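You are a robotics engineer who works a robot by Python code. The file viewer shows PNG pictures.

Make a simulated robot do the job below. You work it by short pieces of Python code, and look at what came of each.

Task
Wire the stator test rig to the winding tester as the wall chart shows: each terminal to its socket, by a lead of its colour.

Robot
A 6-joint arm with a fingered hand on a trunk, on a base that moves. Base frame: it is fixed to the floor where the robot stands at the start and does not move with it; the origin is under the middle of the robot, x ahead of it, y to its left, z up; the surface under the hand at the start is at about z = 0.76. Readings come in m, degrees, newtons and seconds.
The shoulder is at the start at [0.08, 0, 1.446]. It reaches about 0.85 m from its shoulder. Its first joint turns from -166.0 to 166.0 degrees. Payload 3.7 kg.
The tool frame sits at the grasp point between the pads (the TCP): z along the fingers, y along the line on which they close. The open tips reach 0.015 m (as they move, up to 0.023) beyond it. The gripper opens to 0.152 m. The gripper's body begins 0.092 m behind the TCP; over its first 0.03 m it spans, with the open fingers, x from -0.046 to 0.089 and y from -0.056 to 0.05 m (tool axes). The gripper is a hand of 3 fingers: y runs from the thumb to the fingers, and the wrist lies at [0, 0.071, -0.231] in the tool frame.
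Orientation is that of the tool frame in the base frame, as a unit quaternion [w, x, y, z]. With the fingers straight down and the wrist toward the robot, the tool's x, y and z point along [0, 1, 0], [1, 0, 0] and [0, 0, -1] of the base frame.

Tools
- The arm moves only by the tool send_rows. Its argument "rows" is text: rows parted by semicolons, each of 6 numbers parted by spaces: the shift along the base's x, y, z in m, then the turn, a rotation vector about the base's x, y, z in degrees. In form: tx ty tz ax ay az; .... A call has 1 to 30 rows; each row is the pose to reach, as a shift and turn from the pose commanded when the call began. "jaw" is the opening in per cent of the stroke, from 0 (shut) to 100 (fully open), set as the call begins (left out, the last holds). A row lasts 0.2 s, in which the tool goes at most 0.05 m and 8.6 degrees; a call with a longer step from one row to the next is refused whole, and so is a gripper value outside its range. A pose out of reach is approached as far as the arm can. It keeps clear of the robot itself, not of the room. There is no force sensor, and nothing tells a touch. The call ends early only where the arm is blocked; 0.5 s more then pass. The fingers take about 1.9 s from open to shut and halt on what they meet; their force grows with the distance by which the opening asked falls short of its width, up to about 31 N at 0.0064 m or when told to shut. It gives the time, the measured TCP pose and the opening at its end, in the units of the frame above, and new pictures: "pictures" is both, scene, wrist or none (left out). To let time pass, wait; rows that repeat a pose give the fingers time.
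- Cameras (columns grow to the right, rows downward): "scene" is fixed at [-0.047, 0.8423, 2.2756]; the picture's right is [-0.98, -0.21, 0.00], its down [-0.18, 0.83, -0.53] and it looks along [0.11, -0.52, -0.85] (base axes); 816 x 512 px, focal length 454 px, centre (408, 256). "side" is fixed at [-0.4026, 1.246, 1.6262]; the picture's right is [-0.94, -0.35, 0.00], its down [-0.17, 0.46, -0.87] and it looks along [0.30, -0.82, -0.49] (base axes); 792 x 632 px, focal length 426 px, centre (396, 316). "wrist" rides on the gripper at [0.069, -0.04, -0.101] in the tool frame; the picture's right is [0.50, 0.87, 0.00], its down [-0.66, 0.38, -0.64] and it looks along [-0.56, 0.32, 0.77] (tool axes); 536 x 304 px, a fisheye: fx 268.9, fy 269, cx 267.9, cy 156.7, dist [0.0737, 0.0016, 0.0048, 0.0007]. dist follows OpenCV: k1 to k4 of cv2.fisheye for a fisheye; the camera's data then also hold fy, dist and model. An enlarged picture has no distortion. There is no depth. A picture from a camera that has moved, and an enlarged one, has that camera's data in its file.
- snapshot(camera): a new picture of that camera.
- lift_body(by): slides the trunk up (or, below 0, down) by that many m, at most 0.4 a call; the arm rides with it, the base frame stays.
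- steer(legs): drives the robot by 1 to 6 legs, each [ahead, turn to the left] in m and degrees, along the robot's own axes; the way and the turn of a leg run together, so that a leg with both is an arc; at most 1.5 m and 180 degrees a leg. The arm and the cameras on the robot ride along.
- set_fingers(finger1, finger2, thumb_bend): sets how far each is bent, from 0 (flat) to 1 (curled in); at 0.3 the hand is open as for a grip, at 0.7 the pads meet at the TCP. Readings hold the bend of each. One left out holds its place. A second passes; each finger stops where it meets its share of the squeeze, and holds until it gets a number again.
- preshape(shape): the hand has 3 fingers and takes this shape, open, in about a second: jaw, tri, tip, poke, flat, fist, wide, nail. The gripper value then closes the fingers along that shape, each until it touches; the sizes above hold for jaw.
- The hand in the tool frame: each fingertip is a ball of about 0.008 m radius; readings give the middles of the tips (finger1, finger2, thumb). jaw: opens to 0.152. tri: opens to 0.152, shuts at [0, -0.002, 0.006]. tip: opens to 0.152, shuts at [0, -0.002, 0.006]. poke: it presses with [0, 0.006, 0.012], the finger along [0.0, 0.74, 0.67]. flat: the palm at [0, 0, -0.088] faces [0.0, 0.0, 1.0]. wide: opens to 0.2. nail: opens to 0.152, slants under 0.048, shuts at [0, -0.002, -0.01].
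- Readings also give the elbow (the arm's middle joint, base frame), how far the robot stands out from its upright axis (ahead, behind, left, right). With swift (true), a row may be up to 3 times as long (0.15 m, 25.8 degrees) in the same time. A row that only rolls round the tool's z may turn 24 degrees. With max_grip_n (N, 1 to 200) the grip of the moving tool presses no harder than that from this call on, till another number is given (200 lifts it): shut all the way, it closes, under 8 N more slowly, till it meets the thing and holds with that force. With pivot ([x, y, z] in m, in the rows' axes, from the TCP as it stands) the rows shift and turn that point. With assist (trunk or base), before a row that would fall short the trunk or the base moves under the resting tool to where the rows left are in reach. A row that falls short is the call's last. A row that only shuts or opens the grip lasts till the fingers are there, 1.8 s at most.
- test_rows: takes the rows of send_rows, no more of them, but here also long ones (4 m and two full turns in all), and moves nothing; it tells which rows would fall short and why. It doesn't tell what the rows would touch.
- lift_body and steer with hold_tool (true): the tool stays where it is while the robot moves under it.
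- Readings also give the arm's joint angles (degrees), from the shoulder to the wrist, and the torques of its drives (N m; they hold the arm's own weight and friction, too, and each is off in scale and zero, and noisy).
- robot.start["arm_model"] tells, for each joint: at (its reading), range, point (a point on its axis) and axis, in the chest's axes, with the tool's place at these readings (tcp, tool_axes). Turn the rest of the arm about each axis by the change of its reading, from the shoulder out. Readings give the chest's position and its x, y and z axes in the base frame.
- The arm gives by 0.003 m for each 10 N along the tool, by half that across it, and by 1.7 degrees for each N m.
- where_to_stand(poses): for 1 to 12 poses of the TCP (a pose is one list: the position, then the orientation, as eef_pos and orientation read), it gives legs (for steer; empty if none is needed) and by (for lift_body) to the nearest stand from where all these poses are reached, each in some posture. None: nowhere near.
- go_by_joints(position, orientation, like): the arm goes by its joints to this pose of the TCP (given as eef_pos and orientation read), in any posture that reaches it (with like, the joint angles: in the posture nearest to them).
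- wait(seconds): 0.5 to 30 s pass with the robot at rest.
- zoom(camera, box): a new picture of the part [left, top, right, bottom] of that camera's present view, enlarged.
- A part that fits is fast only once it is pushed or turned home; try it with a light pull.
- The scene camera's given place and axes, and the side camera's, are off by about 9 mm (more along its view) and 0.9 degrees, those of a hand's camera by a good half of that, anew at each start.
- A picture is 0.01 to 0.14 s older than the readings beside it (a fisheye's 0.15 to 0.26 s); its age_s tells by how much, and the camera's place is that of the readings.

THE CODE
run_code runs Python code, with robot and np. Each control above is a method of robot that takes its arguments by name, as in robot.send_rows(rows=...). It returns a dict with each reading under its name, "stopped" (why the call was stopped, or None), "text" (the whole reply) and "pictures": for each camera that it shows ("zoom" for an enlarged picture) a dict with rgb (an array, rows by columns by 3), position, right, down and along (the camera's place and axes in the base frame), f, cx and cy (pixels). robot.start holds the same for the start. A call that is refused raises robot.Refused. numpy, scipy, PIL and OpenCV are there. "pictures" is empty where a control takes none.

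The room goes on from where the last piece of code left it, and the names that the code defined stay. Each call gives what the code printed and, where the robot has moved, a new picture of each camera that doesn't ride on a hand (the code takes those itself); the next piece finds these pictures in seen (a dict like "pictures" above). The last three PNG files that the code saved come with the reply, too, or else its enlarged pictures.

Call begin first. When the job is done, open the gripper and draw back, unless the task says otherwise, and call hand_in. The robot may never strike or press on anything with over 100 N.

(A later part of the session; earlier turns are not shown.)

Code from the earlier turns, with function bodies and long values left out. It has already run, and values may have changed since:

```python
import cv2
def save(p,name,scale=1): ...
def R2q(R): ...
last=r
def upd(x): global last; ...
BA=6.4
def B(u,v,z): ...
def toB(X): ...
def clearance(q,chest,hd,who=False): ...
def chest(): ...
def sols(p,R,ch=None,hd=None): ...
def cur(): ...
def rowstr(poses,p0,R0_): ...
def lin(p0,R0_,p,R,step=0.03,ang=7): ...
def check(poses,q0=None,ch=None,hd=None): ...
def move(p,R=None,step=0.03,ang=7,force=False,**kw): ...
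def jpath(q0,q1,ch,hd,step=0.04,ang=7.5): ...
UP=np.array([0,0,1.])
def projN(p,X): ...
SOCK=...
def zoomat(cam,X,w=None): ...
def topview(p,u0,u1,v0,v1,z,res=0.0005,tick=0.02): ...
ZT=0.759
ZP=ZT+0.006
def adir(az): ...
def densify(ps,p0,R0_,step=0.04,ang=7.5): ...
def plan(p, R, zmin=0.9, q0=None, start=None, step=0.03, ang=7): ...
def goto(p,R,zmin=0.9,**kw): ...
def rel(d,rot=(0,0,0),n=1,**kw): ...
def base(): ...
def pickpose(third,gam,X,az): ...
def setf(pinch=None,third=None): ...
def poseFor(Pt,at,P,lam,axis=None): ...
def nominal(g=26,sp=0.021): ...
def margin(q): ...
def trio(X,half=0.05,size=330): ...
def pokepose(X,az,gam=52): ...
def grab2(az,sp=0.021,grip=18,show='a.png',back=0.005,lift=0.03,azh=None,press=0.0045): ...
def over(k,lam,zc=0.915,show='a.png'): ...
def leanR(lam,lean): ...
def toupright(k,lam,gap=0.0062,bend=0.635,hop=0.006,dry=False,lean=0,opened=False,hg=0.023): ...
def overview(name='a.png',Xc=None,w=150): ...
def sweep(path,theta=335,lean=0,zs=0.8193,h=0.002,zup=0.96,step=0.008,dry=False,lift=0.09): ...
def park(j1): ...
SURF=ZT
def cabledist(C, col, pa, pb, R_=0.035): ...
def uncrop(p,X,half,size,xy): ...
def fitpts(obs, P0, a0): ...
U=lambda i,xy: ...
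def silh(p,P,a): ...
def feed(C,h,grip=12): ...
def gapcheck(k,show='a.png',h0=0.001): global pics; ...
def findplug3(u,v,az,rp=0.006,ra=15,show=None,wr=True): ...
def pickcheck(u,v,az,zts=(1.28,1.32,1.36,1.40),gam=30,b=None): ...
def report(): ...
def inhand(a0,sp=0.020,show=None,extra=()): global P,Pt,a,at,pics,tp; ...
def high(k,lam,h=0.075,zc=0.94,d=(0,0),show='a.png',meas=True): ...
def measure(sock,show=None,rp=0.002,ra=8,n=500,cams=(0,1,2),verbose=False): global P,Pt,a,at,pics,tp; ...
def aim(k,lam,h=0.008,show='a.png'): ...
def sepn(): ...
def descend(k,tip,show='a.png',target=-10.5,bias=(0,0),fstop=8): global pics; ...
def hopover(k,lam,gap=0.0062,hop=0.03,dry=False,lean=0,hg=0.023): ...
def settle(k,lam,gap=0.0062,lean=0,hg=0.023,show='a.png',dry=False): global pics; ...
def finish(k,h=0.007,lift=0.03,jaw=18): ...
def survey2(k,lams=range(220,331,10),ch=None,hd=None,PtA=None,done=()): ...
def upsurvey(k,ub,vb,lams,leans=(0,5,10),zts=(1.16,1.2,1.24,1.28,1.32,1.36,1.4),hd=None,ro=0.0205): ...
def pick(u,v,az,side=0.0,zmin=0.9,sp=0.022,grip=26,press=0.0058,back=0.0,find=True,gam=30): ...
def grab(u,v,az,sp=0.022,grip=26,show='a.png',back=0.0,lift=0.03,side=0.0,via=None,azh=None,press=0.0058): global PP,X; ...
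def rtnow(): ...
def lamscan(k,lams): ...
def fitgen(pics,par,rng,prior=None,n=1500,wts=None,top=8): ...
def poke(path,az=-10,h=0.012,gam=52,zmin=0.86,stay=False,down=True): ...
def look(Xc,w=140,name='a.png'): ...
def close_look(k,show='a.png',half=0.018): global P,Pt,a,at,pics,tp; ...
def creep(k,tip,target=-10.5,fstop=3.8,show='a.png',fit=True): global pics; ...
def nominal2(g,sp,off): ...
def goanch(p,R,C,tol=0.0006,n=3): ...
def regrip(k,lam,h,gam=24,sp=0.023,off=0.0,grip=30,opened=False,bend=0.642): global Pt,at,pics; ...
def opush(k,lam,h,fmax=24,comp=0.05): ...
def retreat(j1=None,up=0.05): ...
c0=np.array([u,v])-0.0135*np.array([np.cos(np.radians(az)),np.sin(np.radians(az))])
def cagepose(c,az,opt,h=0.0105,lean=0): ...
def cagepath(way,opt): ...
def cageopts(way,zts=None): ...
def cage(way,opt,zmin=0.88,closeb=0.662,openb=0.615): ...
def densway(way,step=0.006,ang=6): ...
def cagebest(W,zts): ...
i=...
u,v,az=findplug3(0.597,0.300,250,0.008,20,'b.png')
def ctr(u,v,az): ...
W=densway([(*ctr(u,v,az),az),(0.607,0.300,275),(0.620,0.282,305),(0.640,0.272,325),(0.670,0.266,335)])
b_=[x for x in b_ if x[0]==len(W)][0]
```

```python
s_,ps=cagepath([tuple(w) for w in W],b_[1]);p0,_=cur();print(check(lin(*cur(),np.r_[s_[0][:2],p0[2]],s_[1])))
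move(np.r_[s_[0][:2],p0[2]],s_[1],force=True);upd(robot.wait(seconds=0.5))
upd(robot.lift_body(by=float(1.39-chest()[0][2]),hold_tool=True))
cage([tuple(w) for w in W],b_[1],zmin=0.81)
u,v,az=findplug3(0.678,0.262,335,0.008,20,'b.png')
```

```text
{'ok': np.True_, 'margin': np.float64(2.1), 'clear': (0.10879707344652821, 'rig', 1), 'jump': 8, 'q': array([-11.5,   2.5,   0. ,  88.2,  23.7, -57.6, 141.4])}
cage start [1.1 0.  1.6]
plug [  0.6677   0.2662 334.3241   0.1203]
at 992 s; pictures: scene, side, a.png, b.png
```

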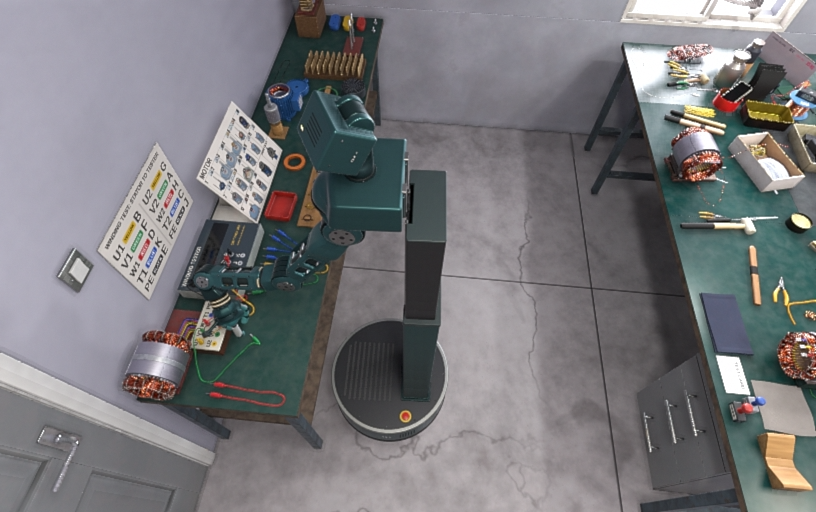

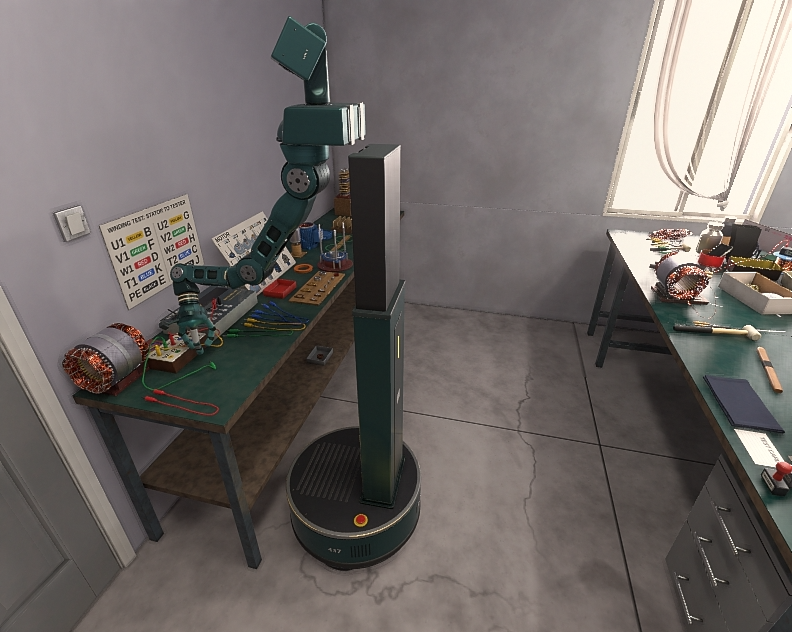

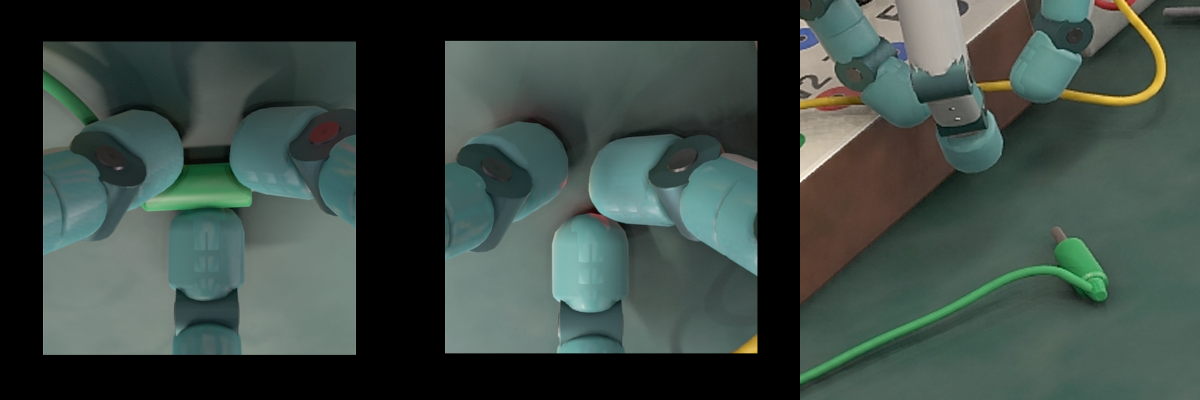

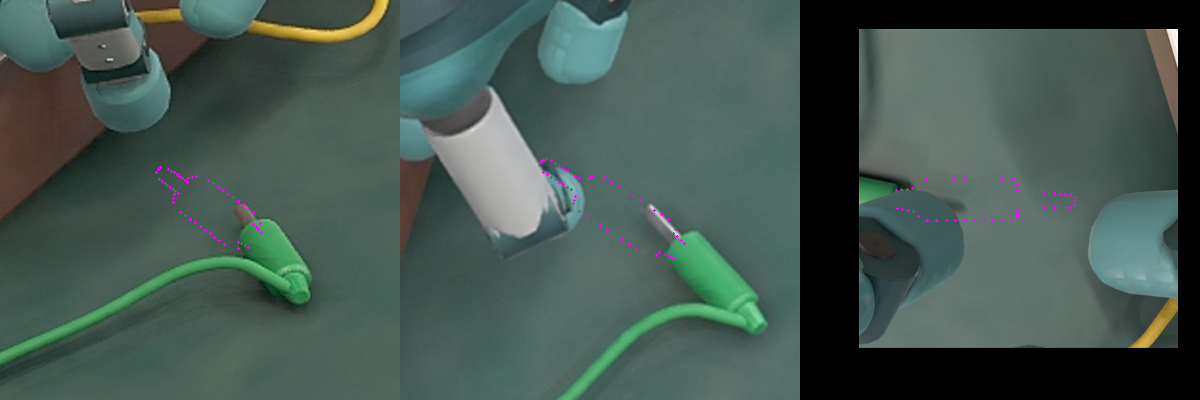

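```python
rel(B(0,-0.06,0.06),n=3);upd(robot.wait(seconds=0.5))
u,v,az=findplug3(0.635,0.285,318,0.012,20,None,wr=False)
s1=zoomat('side',B(0.68,0.36,0.78),130);s2=zoomat('scene',B(0.68,0.36,0.78),130)
save(np.hstack([topview(s2,0.54,0.86,0.22,0.52,ZP,0.0005),topview(s1,0.54,0.86,0.22,0.52,ZP,0.0005)]),'a.png')
```

```text
!! None ['out of reach, approached as far as the arm can: row 2 (row 2: joint 5 at its end (1 is at the shoulder); short by 0.017 m and 0.0 degrees)']
plug [  0.6347   0.2802 322.3204   0.5638]
at 993 s; pictures: scene, side, a.png
```

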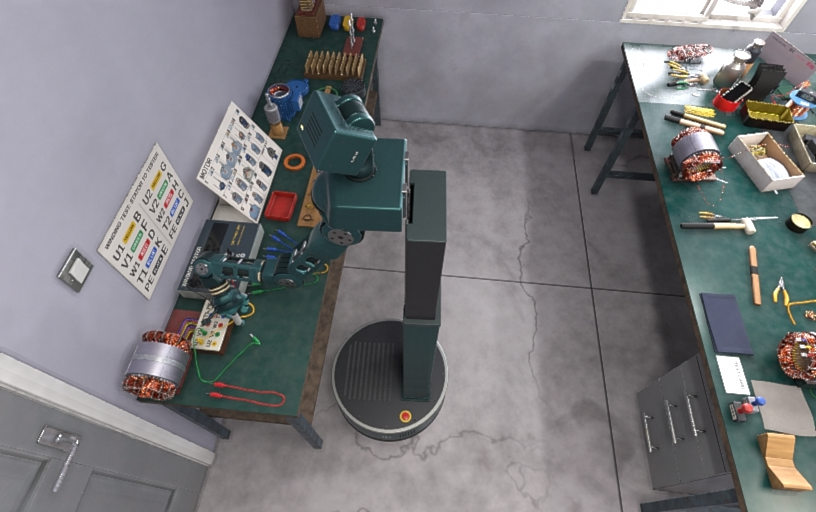

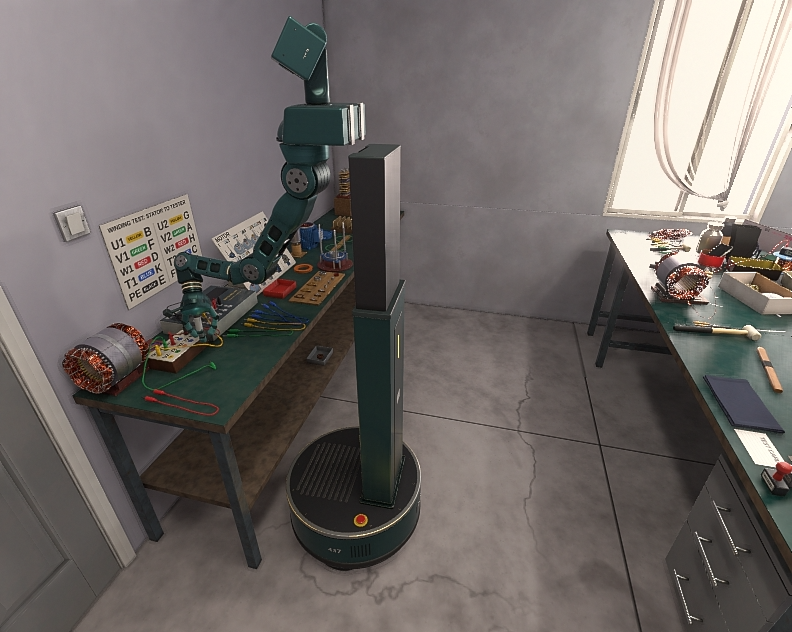

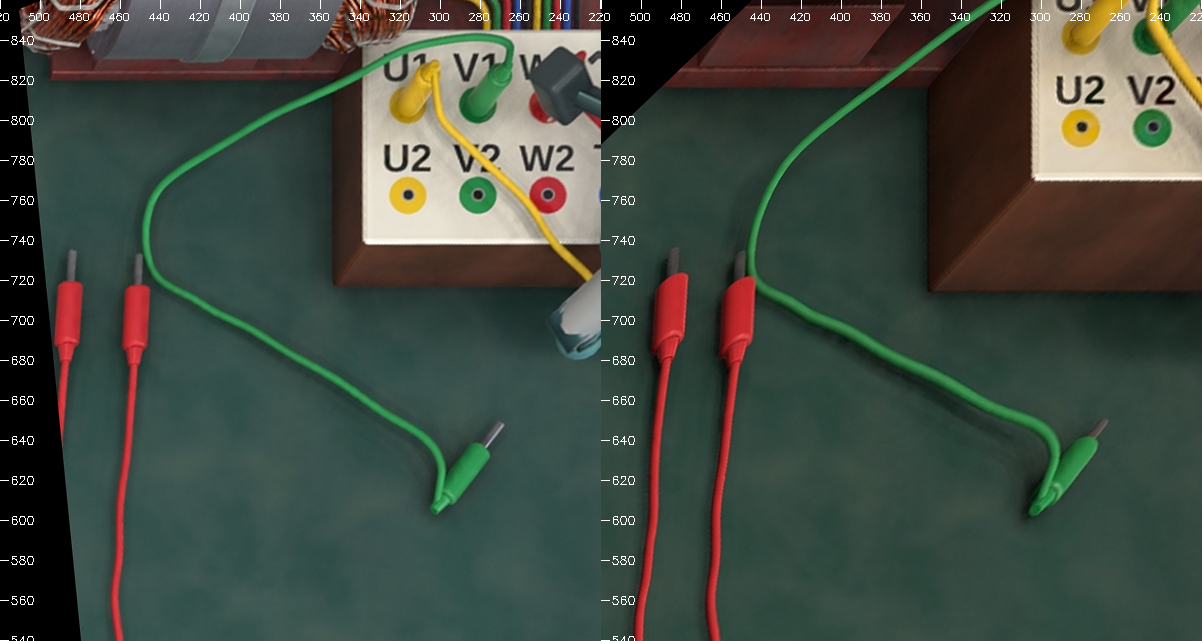

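```python
def unjam():
    # step away from the wrist's pitch limit by raising the trunk under the hand
    upd(robot.lift_body(by=0.03,hold_tool=True));upd(robot.wait(seconds=0.5))
upd(robot.lift_body(by=0.03));unjam();robot.preshape(shape='poke');upd(robot.wait(seconds=0.5));print(last['joint angles'],chest())
Xp=B(0.672,0.325,ZT+0.011);p,R=pokepose(Xp+UP*0.13,-5,55)
goto(p,R,0.9);upd(robot.lift_body(by=float(1.36-chest()[0][2]),hold_tool=True))
poke([(0.672,0.325),(0.61,0.352),(0.555,0.372)],az=-5,h=0.011,gam=55,zmin=0.82)
upd(robot.wait(seconds=0.5));save(trio(B(0.61,0.32,ZP),0.08,420),'a.png')
```

```text
[4.0, 29.0, 0.0, 58.1, 33.4, -109.8, 59.0] (array([0.1534, 0.2072, 1.4452]), 9.189168775033117)
!! None ["out of reach, approached as far as the arm can: row 20 (row 20: the arm can't take that pose from this posture; short by 0.009 m and 5.0 degrees)"]
!! None ['out of reach, approached as far as the arm can: row 1']
poke start [-0.2  1.   0. ]
!! None ['out of reach, approached as far as the arm can: row 6 (row 6: joint 5 at its end (1 is at the shoulder); short by 0.006 m and 0.0 degrees)']
at 1016 s; pictures: scene, side, a.png
```

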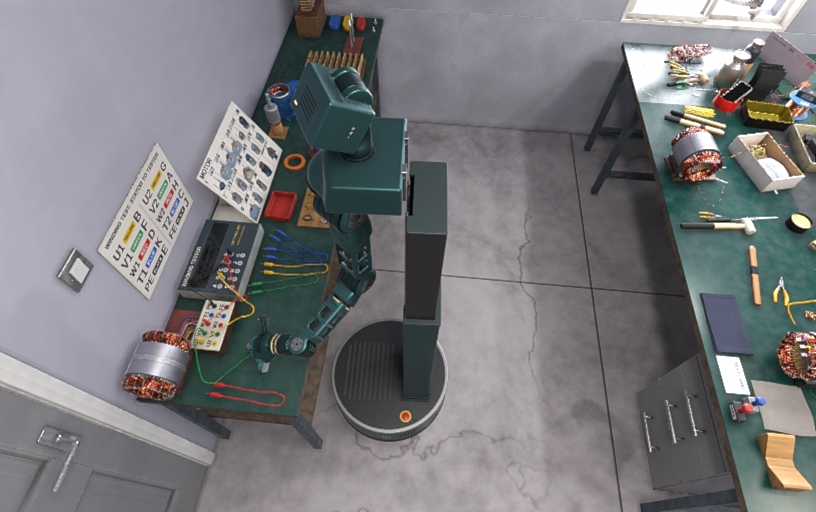

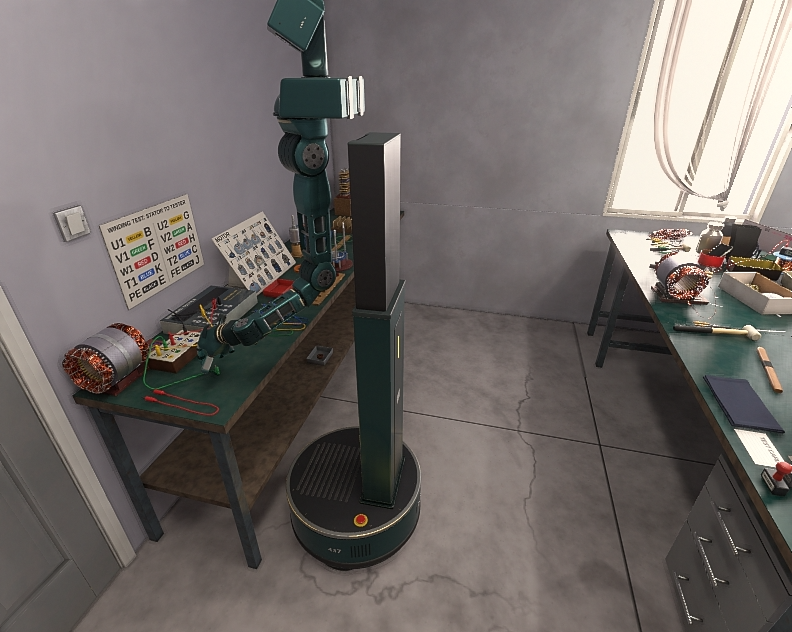

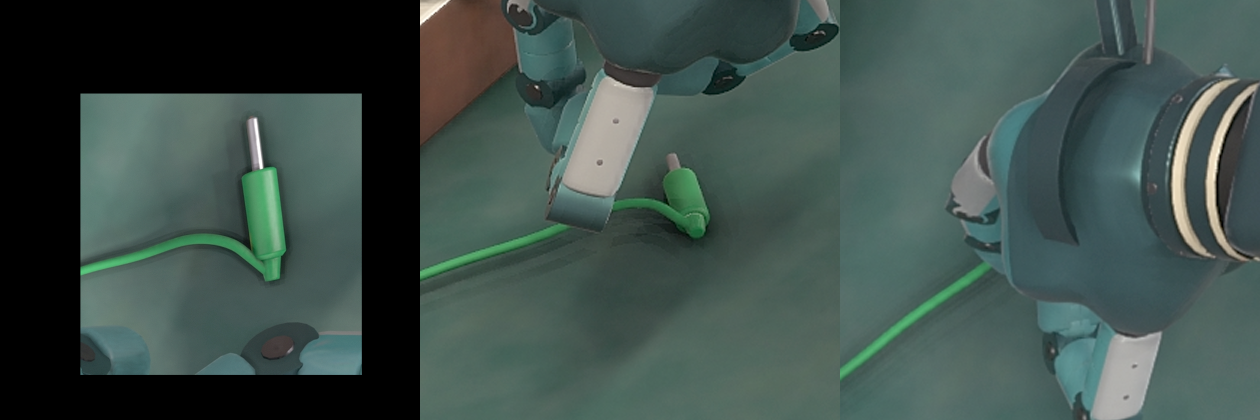

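```python
print(last['joint angles'],chest())
_plan0=plan
def plan(p,R,zmin=0.9,q0=None,start=None,step=0.03,ang=7):
    ch,hd=chest();q0=np.array(last['joint angles'] if q0 is None else q0);p0,R0_=start or cur();res=[]
    for q1 in sorted([q for q in sols(p,R) if q[5]<0],key=lambda x:np.abs(x-q0).sum()):
        ps=jpath(q0,q1,ch,hd,0.03,6);n=len(ps)
        a=[(p0+(p-p0)*(i+1)/n,x[1]) for i,x in enumerate(ps)]
        for cand in (a,lin(p0,R0_,p,R,step,ang),ps):
            c=[(np.r_[x[0][:2],max(x[0][2],zmin)],x[1]) for x in cand]
            c=densify([(np.r_[p0[:2],max(p0[2],zmin)],R0_)]+c+[(p,R)],p0,R0_,step+0.005,ang+0.5)
            ck=check(c,q0);res.append(ck)
            if ck['ok'] and ck['margin']>min(2,margin(q0)-0.5) and ck['jump']<25 and ck['q'][5]<0: return c
    raise Exception('no plan %s'%res)
rel(UP*0.08,n=4);upd(robot.wait(seconds=0.5));print(last['joint angles'])
Xp=B(0.65,0.335,ZT+0.2);p,R=pokepose(Xp,-5,55);q=[x for x in sols(p,R) if x[5]<0][0];print(q.round())
upd(robot.go_by_joints(position=list(map(float,p)),orientation=list(map(float,R2q(R))),like=list(map(float,q))));print(last['joint angles'],chest())
upd(robot.lift_body(by=float(1.36-chest()[0][2]),hold_tool=True))
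s1=zoomat('side',B(0.68,0.36,0.78),130);save(topview(s1,0.54,0.8,0.22,0.5,ZP,0.0005),'a.png')
```

```text
[-49.8, -7.1, 0.0, 78.6, 95.8, 55.0, 102.3] (array([0.1532, 0.2072, 1.4452]), 9.189168775033117)
!! None ['out of reach, approached as far as the arm can: row 3 (row 3: joint 5 at its end (1 is at the shoulder); short by 0.011 m and 1.0 degrees)']
[-48.8, -10.4, 0.0, 93.5, 103.7, 55.5, 88.1]
[ -35.   -7.    0.  107.  -60.  -50. -118.]
[-35.7, -7.0, 0.0, 106.8, -60.8, -49.7, -117.4] (array([0.1533, 0.2072, 1.4452]), 9.189168775033117)
at 1024 s; pictures: scene, side, a.png
```

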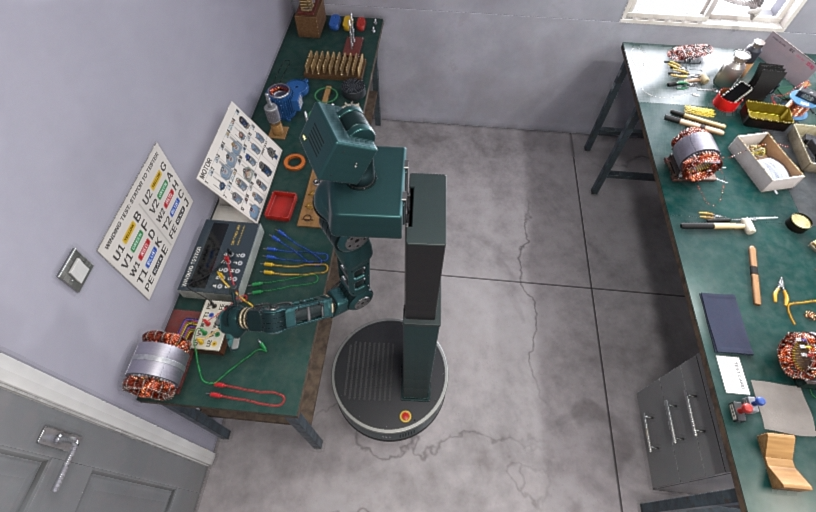

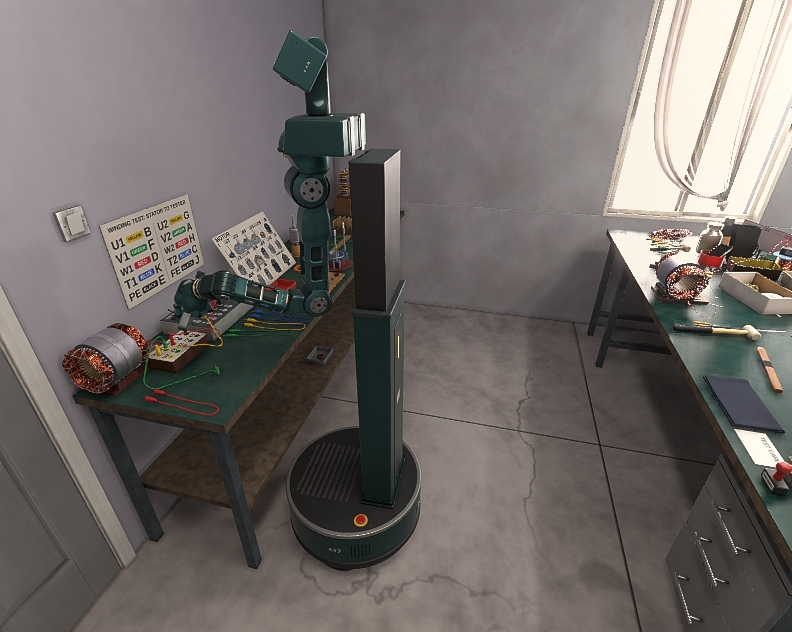

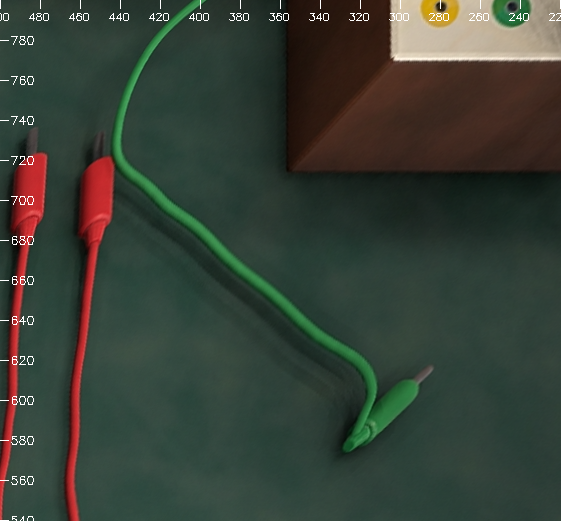

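```python
u,v,az=findplug3(0.605,0.298,312,0.01,20,'a.png',wr=False)
for t_ in [(0.59,0.28,-80),(0.585,0.28,-95),(0.58,0.28,-105)]:
    print(t_);pickcheck(*t_,zts=(1.25,1.3,1.36))
```

```text
plug [  0.6034   0.2986 313.9231   0.5963]
(0.59, 0.28, -80)
1.25 [[], []]
1.3 [[], []]
1.36 [[], []]
(0.585, 0.28, -95)
1.25 [[], []]
1.3 [[], []]
1.36 [[], []]
(0.58, 0.28, -105)
1.25 [[], []]
1.3 [[], []]
1.36 [[], []]
at 1024 s; pictures: a.png
```

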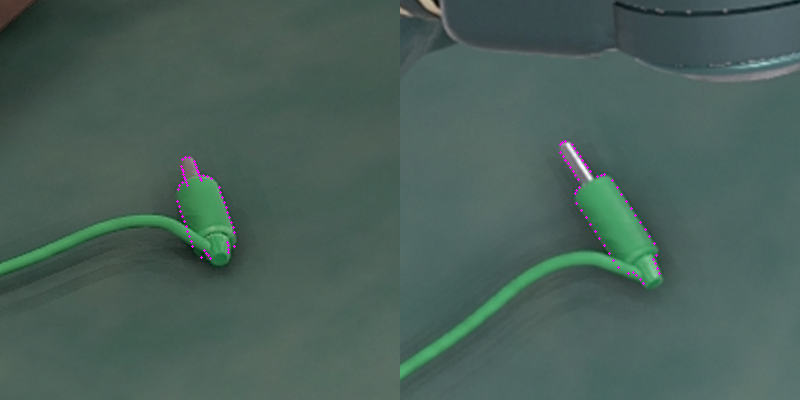

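```python
def pickmap(c,azs,thirds=('thumb','finger1'),gams=(30,40),zts=(1.26,1.3,1.34,1.38,1.42),b=None):
    ub,vb,hd=base() if b is None else b
    for th in thirds:
      for gam in gams:
        row=[]
        for az_ in azs:
            Xg=B(c[0],c[1],SURF+0.0105);p,R=pickpose(th,gam,Xg,az_);best=(-1,0)
            for zt in zts:
                ch=B(ub,vb,zt);m=[max([margin(q) for q in sols(p+UP*dz,R,ch,hd+BA) if q[5]<0 and clearance(q,ch,hd+BA)>0.005],default=-1) for dz in (0,0.05)]
                best=max(best,(min(m),zt))
            row.append('%d:%s'%(az_,'%d@%.2f'%best if best[0]>0 else '-'))
        print(th,gam,' '.join(row))
pickmap((0.585,0.305),range(-110,121,15))
```

```text
thumb 30 -110:- -95:- -80:- -65:- -50:4@1.26 -35:17@1.26 -20:23@1.34 -5:15@1.38 10:5@1.42 25:2@1.42 40:3@1.38 55:11@1.38 70:16@1.34 85:6@1.26 100:- 115:-
thumb 40 -110:- -95:- -80:- -65:- -50:9@1.34 -35:22@1.38 -20:22@1.38 -5:14@1.42 10:0@1.42 25:- 40:4@1.42 55:12@1.42 70:18@1.38 85:11@1.34 100:0@1.34 115:-
finger1 30 -110:1@1.30 -95:- -80:2@1.26 -65:13@1.26 -50:23@1.26 -35:15@1.38 -20:6@1.42 -5:- 10:- 25:4@1.42 40:11@1.42 55:15@1.42 70:9@1.42 85:- 100:- 115:-
finger1 40 -110:8@1.38 -95:0@1.38 -80:5@1.26 -65:17@1.26 -50:19@1.26 -35:12@1.42 -20:3@1.42 -5:1@1.42 10:2@1.42 25:6@1.42 40:12@1.42 55:12@1.42 70:5@1.42 85:3@1.42 100:- 115:-
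at 1024 s; pictures: none, as the robot has not moved
```

```python
print(last['stands out'],robot.start['text'][:1500])
ub,vb,hd=base()
s2=zoomat('scene',B(ub+0.05,vb,0.2),220);s1=zoomat('side',B(ub+0.08,vb,0.2),260)
im2=s2['rgb'].copy();im1=s1['rgb'].copy()
for s,im in ((s2,im2),(s1,im1)):
    for r_,z_,col in ((0.268,0.2,(255,0,255)),(0.304,0.2,(0,255,255)),(0.268,0.0,(255,255,0))):
        for t in range(0,360,6): cv2.circle(im,tuple(int(x) for x in projN(s,B(ub,vb,z_)+adir(t)*r_)),1,col,-1)
save(np.hstack([im1[60:572],im2]),'a.png')
```

```text
[0.497, 0.268, 0.304, 0.304] t: 0.0
eef_pos: [0.5374, 0.0365, 0.9236]
orientation: [0.0, 0.707, 0.707, 0.0]
gripper_width: 0.1518
shape: jaw
bend: [0.3, 0.3, 0.3]
fingertips: [[0.0724, 0.0415, 0.0061], [-0.073, 0.0424, 0.005], [-0.0001, -0.0844, 0.0062]]
joint angles: [-3.8, 50.2, 0.0, 25.1, 2.7, -115.2, 4.1]
joint torques: [0.88, 20.73, -0.18, 5.11, 0.24, -0.35, 0.07]
elbow: [0.3598, 0.0191, 1.2574]
trunk travel left (down, up): [-0.806, 0.034]
robot x, y, heading: [-0.0028, 0.0022, 0.1]
stands out: [0.66, 0.268, 0.304, 0.304]
chest position: [-0.0004, -0.0006, 1.4455]
chest axes: [[1.0, 0.0, 0.0], [0.0, 1.0, 0.0], [0.0, 0.0, 1.0]]
at 1024 s; pictures: a.png
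```

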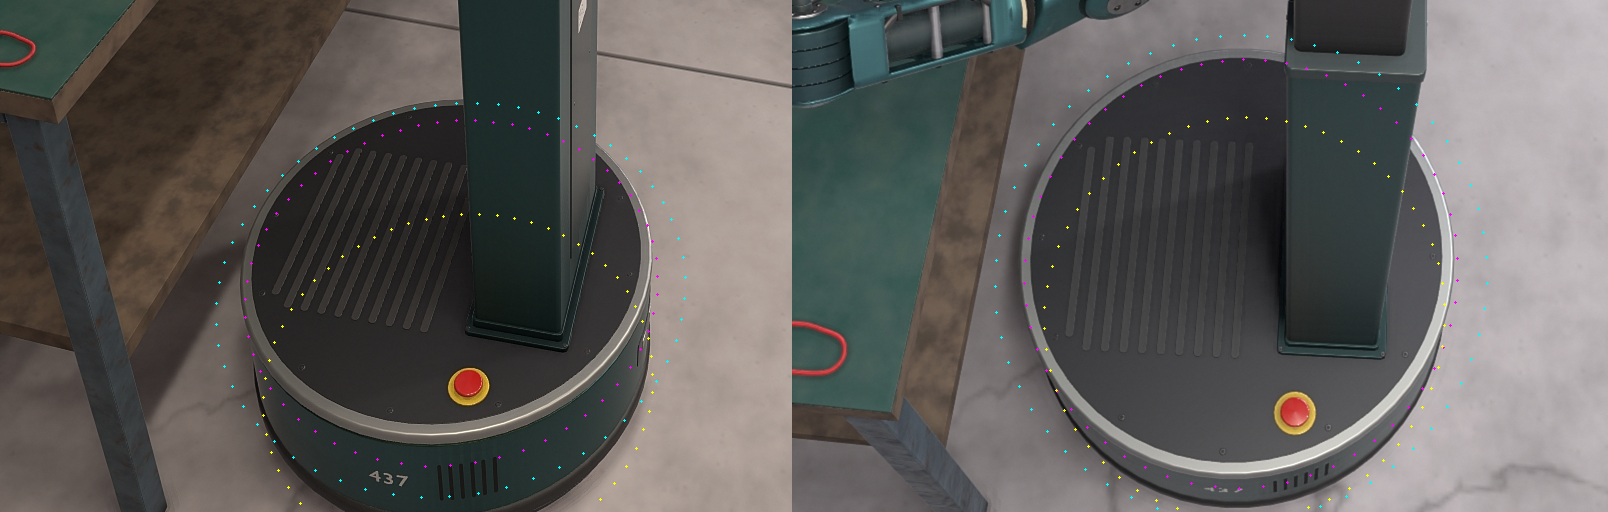

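```python
Xc=B(0.47,0.45,0.25);s1=zoomat('side',Xc,200);s2=zoomat('scene',Xc,160)
im1=s1['rgb'].copy();im2=s2['rgb'].copy()
for s,im in ((s1,im1),(s2,im2)):
    for u_,z_,col in ((0.43,0.25,(255,0,255)),(0.47,0.25,(0,255,255)),(0.47,0.0,(255,255,0)),(0.425,0.759,(255,0,0))):
        for v_ in np.arange(-0.2,0.54,0.03): cv2.circle(im,tuple(int(x) for x in projN(s,B(u_,v_,z_))),1,col,-1)
save(np.hstack([(255*(im1[60:572]/255.)**0.7).astype(np.uint8),(255*(im2/255.)**0.7).astype(np.uint8)]),'a.png')
```

```text
at 1024 s; pictures: a.png
```

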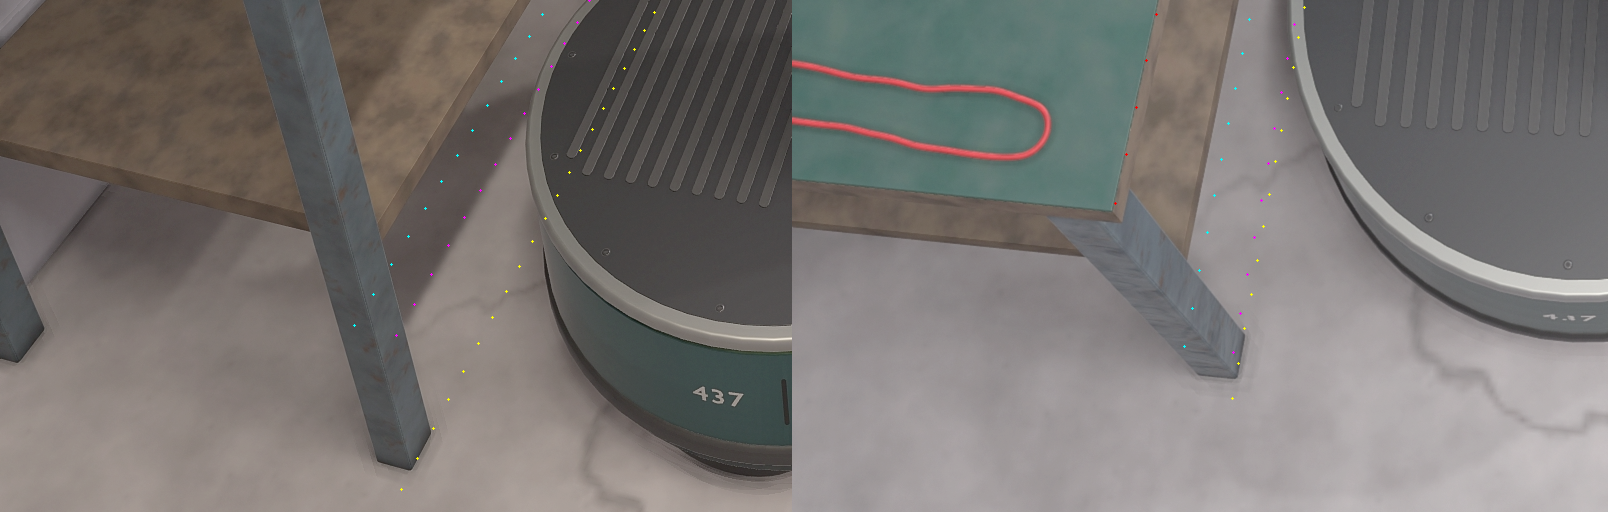

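```python
ub,vb,hd=base();upd(robot.steer(legs=[[0,float(90-hd)]],hold_tool=True));print(np.round(base(),4),last['joint angles'],last['stands out'],toB(cur()[0]))
def tr(p,R):
    p0,R0_=cur();x=robot.test_rows(rows=rowstr([(p,R)],p0,R0_));return x['text'][:300]
for c_,az_ in (((0.66,0.19),0),((0.66,0.19),-20),((0.66,0.1),0),((0.66,0.0),0),((0.66,0.0),20),((0.58,0.19),0)):
    p,R=pickpose('thumb',30,B(*c_,ZT+0.05),az_);print(c_,az_,[q.round() for q in sols(p,R) if q[5]<0],tr(p,R))
```

```text
[ 0.1711  0.1858 90.    ] [73.4, 1.6, 0.0, 115.8, -28.5, -47.2, -154.2] [0.268, 0.268, 0.304, 0.49] [0.6467 0.3366 0.9637]
(0.66, 0.19) 0 [array([107.,   1.,   0.,  62., 153., -40.,  25.])] every row is in reach
fingertips at the last pose, as now bent (base frame): [[0.602, 0.241, 0.829], [0.598, 0.274, 0.829], [0.639, 0.262, 0.817]]
(0.66, 0.19) -20 [array([  89.,    2.,    0.,   62., -149.,  -42.,  -28.])] every row is in reach
fingertips at the last pose, as now bent (base frame): [[0.597, 0.253, 0.829], [0.605, 0.286, 0.829], [0.639, 0.26, 0.817]]
(0.66, 0.1) 0 [array([124.,   9.,   0.,  52., 135., -51.,  39.])] would fall short: row 1 (row 1: joint 6 at its end (1 is at the shoulder); short by 0.174 m and 16.0 degrees; another posture of the arm reaches the last pose; with assist the robot looks for a place from which the rows are in reach)
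fingertips at the last pose, as now bent (base frame): [[0.612, 0.
(0.66, 0.0) 0 [] would fall short: row 1 (row 1: joint 6 at its end (1 is at the shoulder); short by 0.272 m and 19.0 degrees; no clear posture reaches the last pose from here; it does with the base -0.1 m ahead and 0.0 to the left and the trunk moved by -0.15; it does with the tool turned by [-13.0, 20.0, -18.0] de
(0.66, 0.0) 20 [] would fall short: row 1 (row 1: joint 6 at its end (1 is at the shoulder); short by 0.306 m and 29.0 degrees; no clear posture reaches the last pose from here; it does with the base -0.2 m ahead and 0.0 to the left and the trunk moved by -0.15; with assist the robot looks for a place from which the 
(0.58, 0.19) 0 [array([115., -11.,   0.,  75., 143., -44.,  33.])] every row is in reach
fingertips at the last pose, as now bent (base frame): [[0.522, 0.232, 0.829], [0.519, 0.266, 0.829], [0.56, 0.253, 0.817]]
at 1037 s; pictures: scene, side
```

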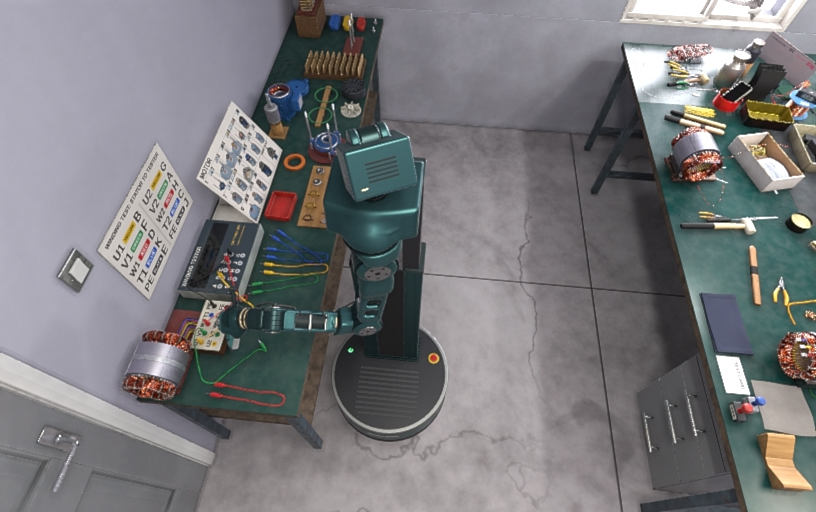

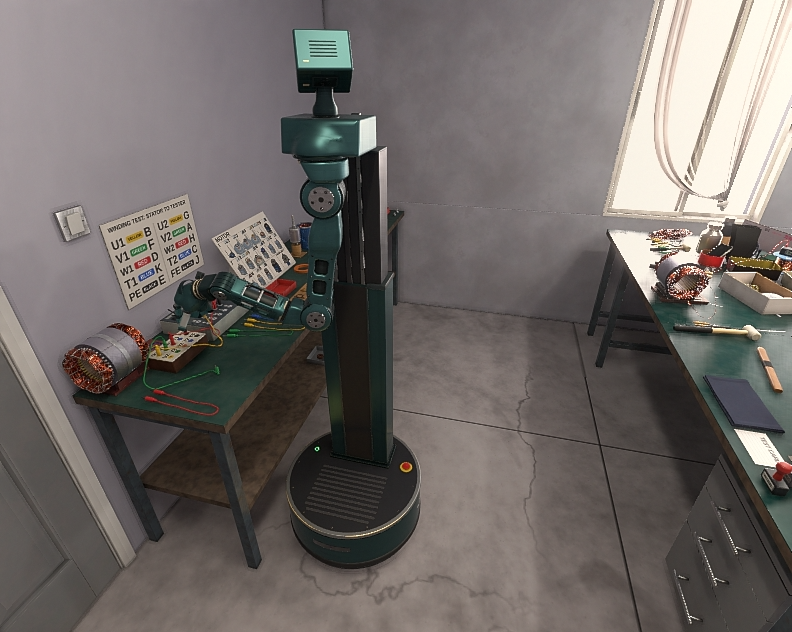

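```python
def pokecheck(path,az,gam=55,h=0.011):
    ps=[pokepose(B(*x,SURF+h),az,gam) for x in path];q=[x for x in sols(*ps[0]) if x[5]<0]
    return check(densify(ps[1:],*ps[0]),q[0]) if q else None
path=[(0.623,0.302),(0.612,0.289),(0.600,0.282),(0.586,0.279)]
for azp in (-30,-15,0): print(azp,pokecheck(path,azp))
poke(path,az=-20,h=0.011,gam=55,zmin=0.85)
upd(robot.wait(seconds=0.5));save(trio(B(0.59,0.31,ZP),0.07,420),'a.png')
u,v,az=findplug3(0.585,0.292,262,0.012,25,'b.png',wr=False)
```

```text
-30 {'ok': np.True_, 'margin': np.float64(33.9), 'clear': (0.05870242156604604, 'table', 0), 'jump': 3, 'q': array([ 66. ,  -2.6,   0. ,  78.8, -81.6, -52.1, -84. ])}
-15 {'ok': np.True_, 'margin': np.float64(32.5), 'clear': (0.05869625704385189, 'table', 0), 'jump': 3, 'q': array([ 74.7,  -8.3,   0. ,  84.6, -83.8, -29.3, -88.5])}
0 {'ok': np.True_, 'margin': np.float64(36.3), 'clear': (0.05868727010001778, 'table', 0), 'jump': 6, 'q': array([  87.1,  -10.7,    0. ,   86.7,  -69.5,   -2.9, -109.8])}
poke start [-0.9  1.6 -0.8]
plug [  0.5782   0.2883 266.2628   0.3832]
at 1048 s; pictures: scene, side, a.png, b.png
```

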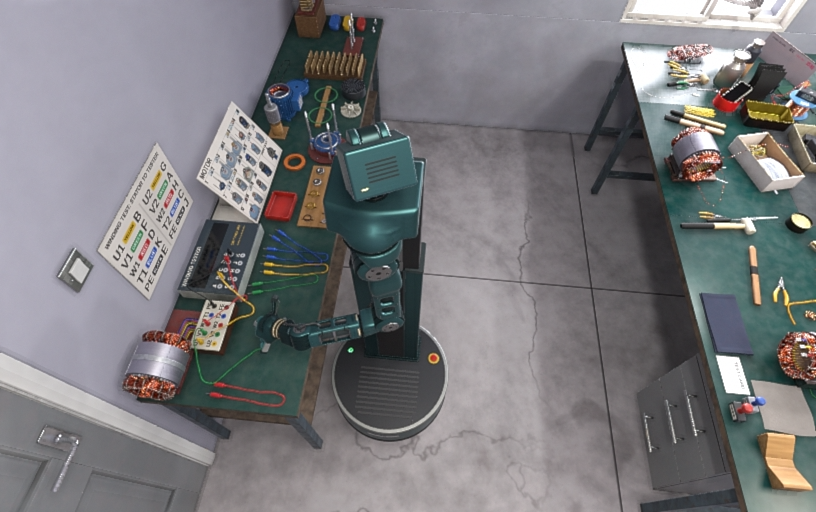

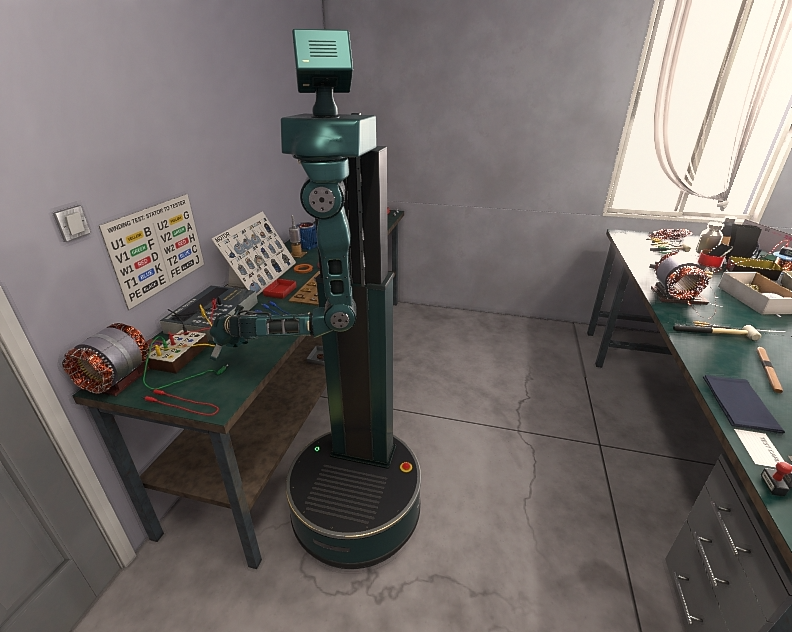

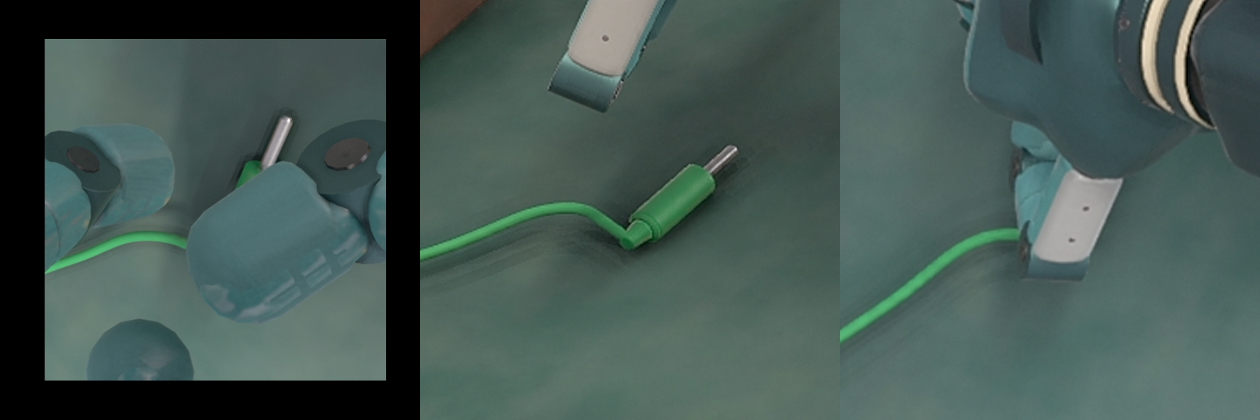

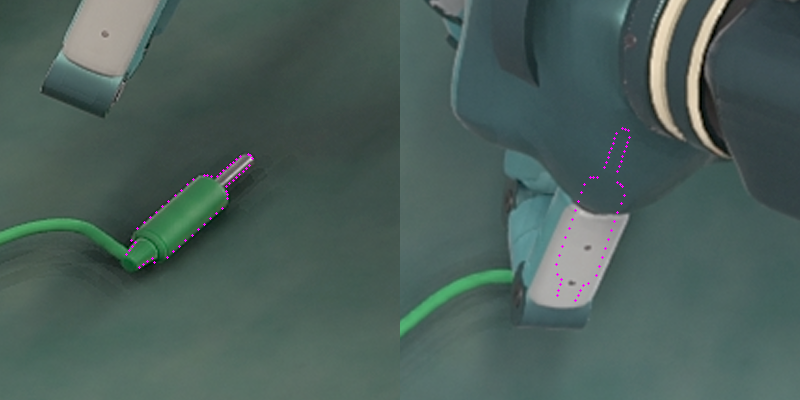

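```python
robot.preshape(shape='tip');rel(UP*0.1,n=4);upd(robot.wait(seconds=0.5))
cc=ctr(u,v,az)
for vb_ in (0.35,0.4,0.45,0.5,0.55):
    print(vb_,end=' ');pickmap((0.58,0.309),[az],thirds=('thumb',),gams=(30,),zts=(1.18,1.22,1.26,1.3,1.34),b=(0.16,vb_,90))
def sockmap(k,lams,b,zts=(1.2,1.24,1.28,1.32,1.36,1.4),PtA=None,hs=(0.0,0.065)):
    Pn,an=PtA or nominal(28,0.02);row=[]
    for lam in lams:
        p,R=poseFor(Pn,an,SOCK[k]+UP*0.004,lam);best=(-1,0)
        for zt in zts:
            ch=B(b[0],b[1],zt);m=[max([margin(q) for q in sols(p+UP*dz,R,ch,b[2]+BA) if q[5]<0 and clearance(q,ch,b[2]+BA)>0.005],default=-1) for dz in hs];best=max(best,(min(m),zt))
        row.append('%d:%s'%(lam,'%d@%.2f'%best if best[0]>0 else '-'))
    print(k,b,' '.join(row))
for b_ in [(0.175,0.2,90),(0.175,0.1,90),(0.175,0.0,90),(0.175,0.2,0),(0.175,0.1,0),(0.175,0.3,0),(0.175,0.1,45)]: sockmap('F',range(230,311,10),b_)
```

```text
0.35 thumb 30 266:5@1.18
0.4 thumb 30 266:12@1.18
0.45 thumb 30 266:18@1.18
0.5 thumb 30 266:25@1.18
0.55 thumb 30 266:31@1.18
F (0.175, 0.2, 90) 230:8@1.28 240:7@1.24 250:7@1.20 260:- 270:- 280:- 290:- 300:- 310:-
F (0.175, 0.1, 90) 230:5@1.32 240:9@1.32 250:7@1.28 260:7@1.28 270:10@1.24 280:9@1.20 290:- 300:- 310:-
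F (0.175, 0.0, 90) 230:8@1.36 240:4@1.32 250:9@1.32 260:7@1.28 270:9@1.28 280:11@1.24 290:11@1.20 300:- 310:-
F (0.175, 0.2, 0) 230:7@1.40 240:10@1.40 250:14@1.40 260:18@1.40 270:14@1.36 280:18@1.36 290:17@1.36 300:17@1.32 310:20@1.32
F (0.175, 0.1, 0) 230:2@1.40 240:5@1.40 250:9@1.40 260:13@1.40 270:16@1.40 280:19@1.40 290:16@1.36 300:20@1.36 310:16@1.36
F (0.175, 0.3, 0) 230:15@1.40 240:11@1.36 250:16@1.36 260:12@1.32 270:17@1.32 280:14@1.28 290:17@1.28 300:14@1.24 310:17@1.24
F (0.175, 0.1, 45) 230:8@1.40 240:11@1.40 250:15@1.40 260:11@1.36 270:16@1.36 280:13@1.36 290:16@1.32 300:14@1.32 310:17@1.28
at 1051 s; pictures: scene, side
```

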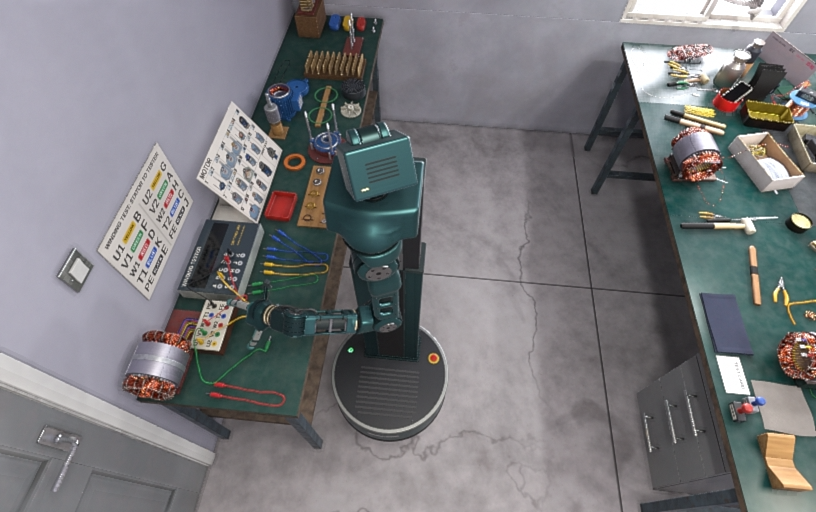

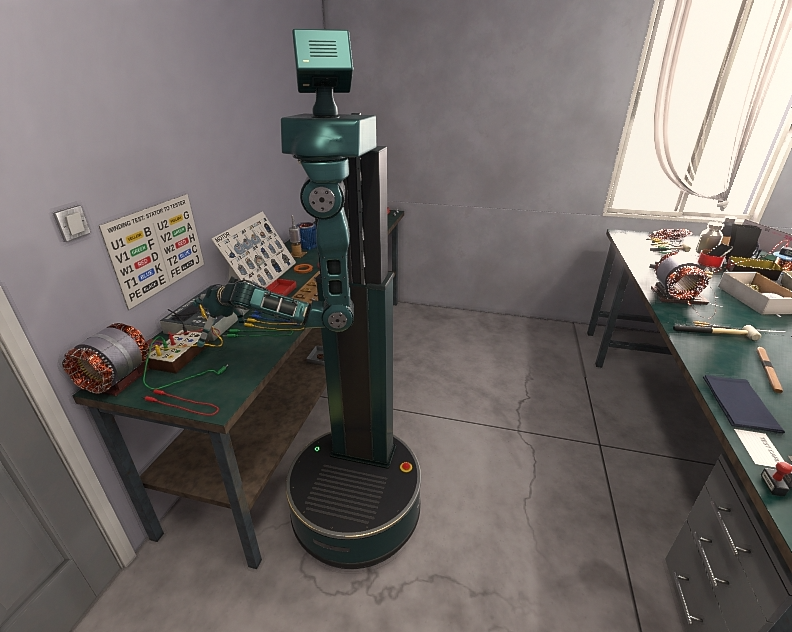

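```python
upd(robot.steer(legs=[[0,2.0],[0.21,0]]));print(np.round(base(),4))
setf(0.56,0.56);setf(0.648,0.6)
u,v,az=findplug3(u,v,az,0.004,8,None,wr=False)
pickcheck(u,v,az,zts=(1.15,1.18,1.21,1.24))
```

```text
[ 0.1695  0.3927 92.    ]
plug [  0.5777   0.2885 266.5187   0.6864]
1.15 [[([82, 24, 0, 70, -101, -102, -96], 13, 0.027)], [([82, 24, 0, 82, -104, -100, -109], 15, 0.057)]]
1.18 [[([82, 25, 0, 62, -100, -104, -89], 11, 0.027)], [([82, 24, 0, 77, -102, -101, -103], 14, 0.079)]]
1.21 [[([82, 26, 0, 53, -98, -105, -81], 10, 0.027)], [([82, 24, 0, 70, -101, -102, -96], 13, 0.087)]]
1.24 [[([82, 30, 0, 39, -95, -106, -71], 9, 0.027)], [([82, 25, 0, 62, -100, -104, -89], 11, 0.087)]]
at 1055 s; pictures: scene, side, 2225_zoom.png, 2226_zoom.png
```

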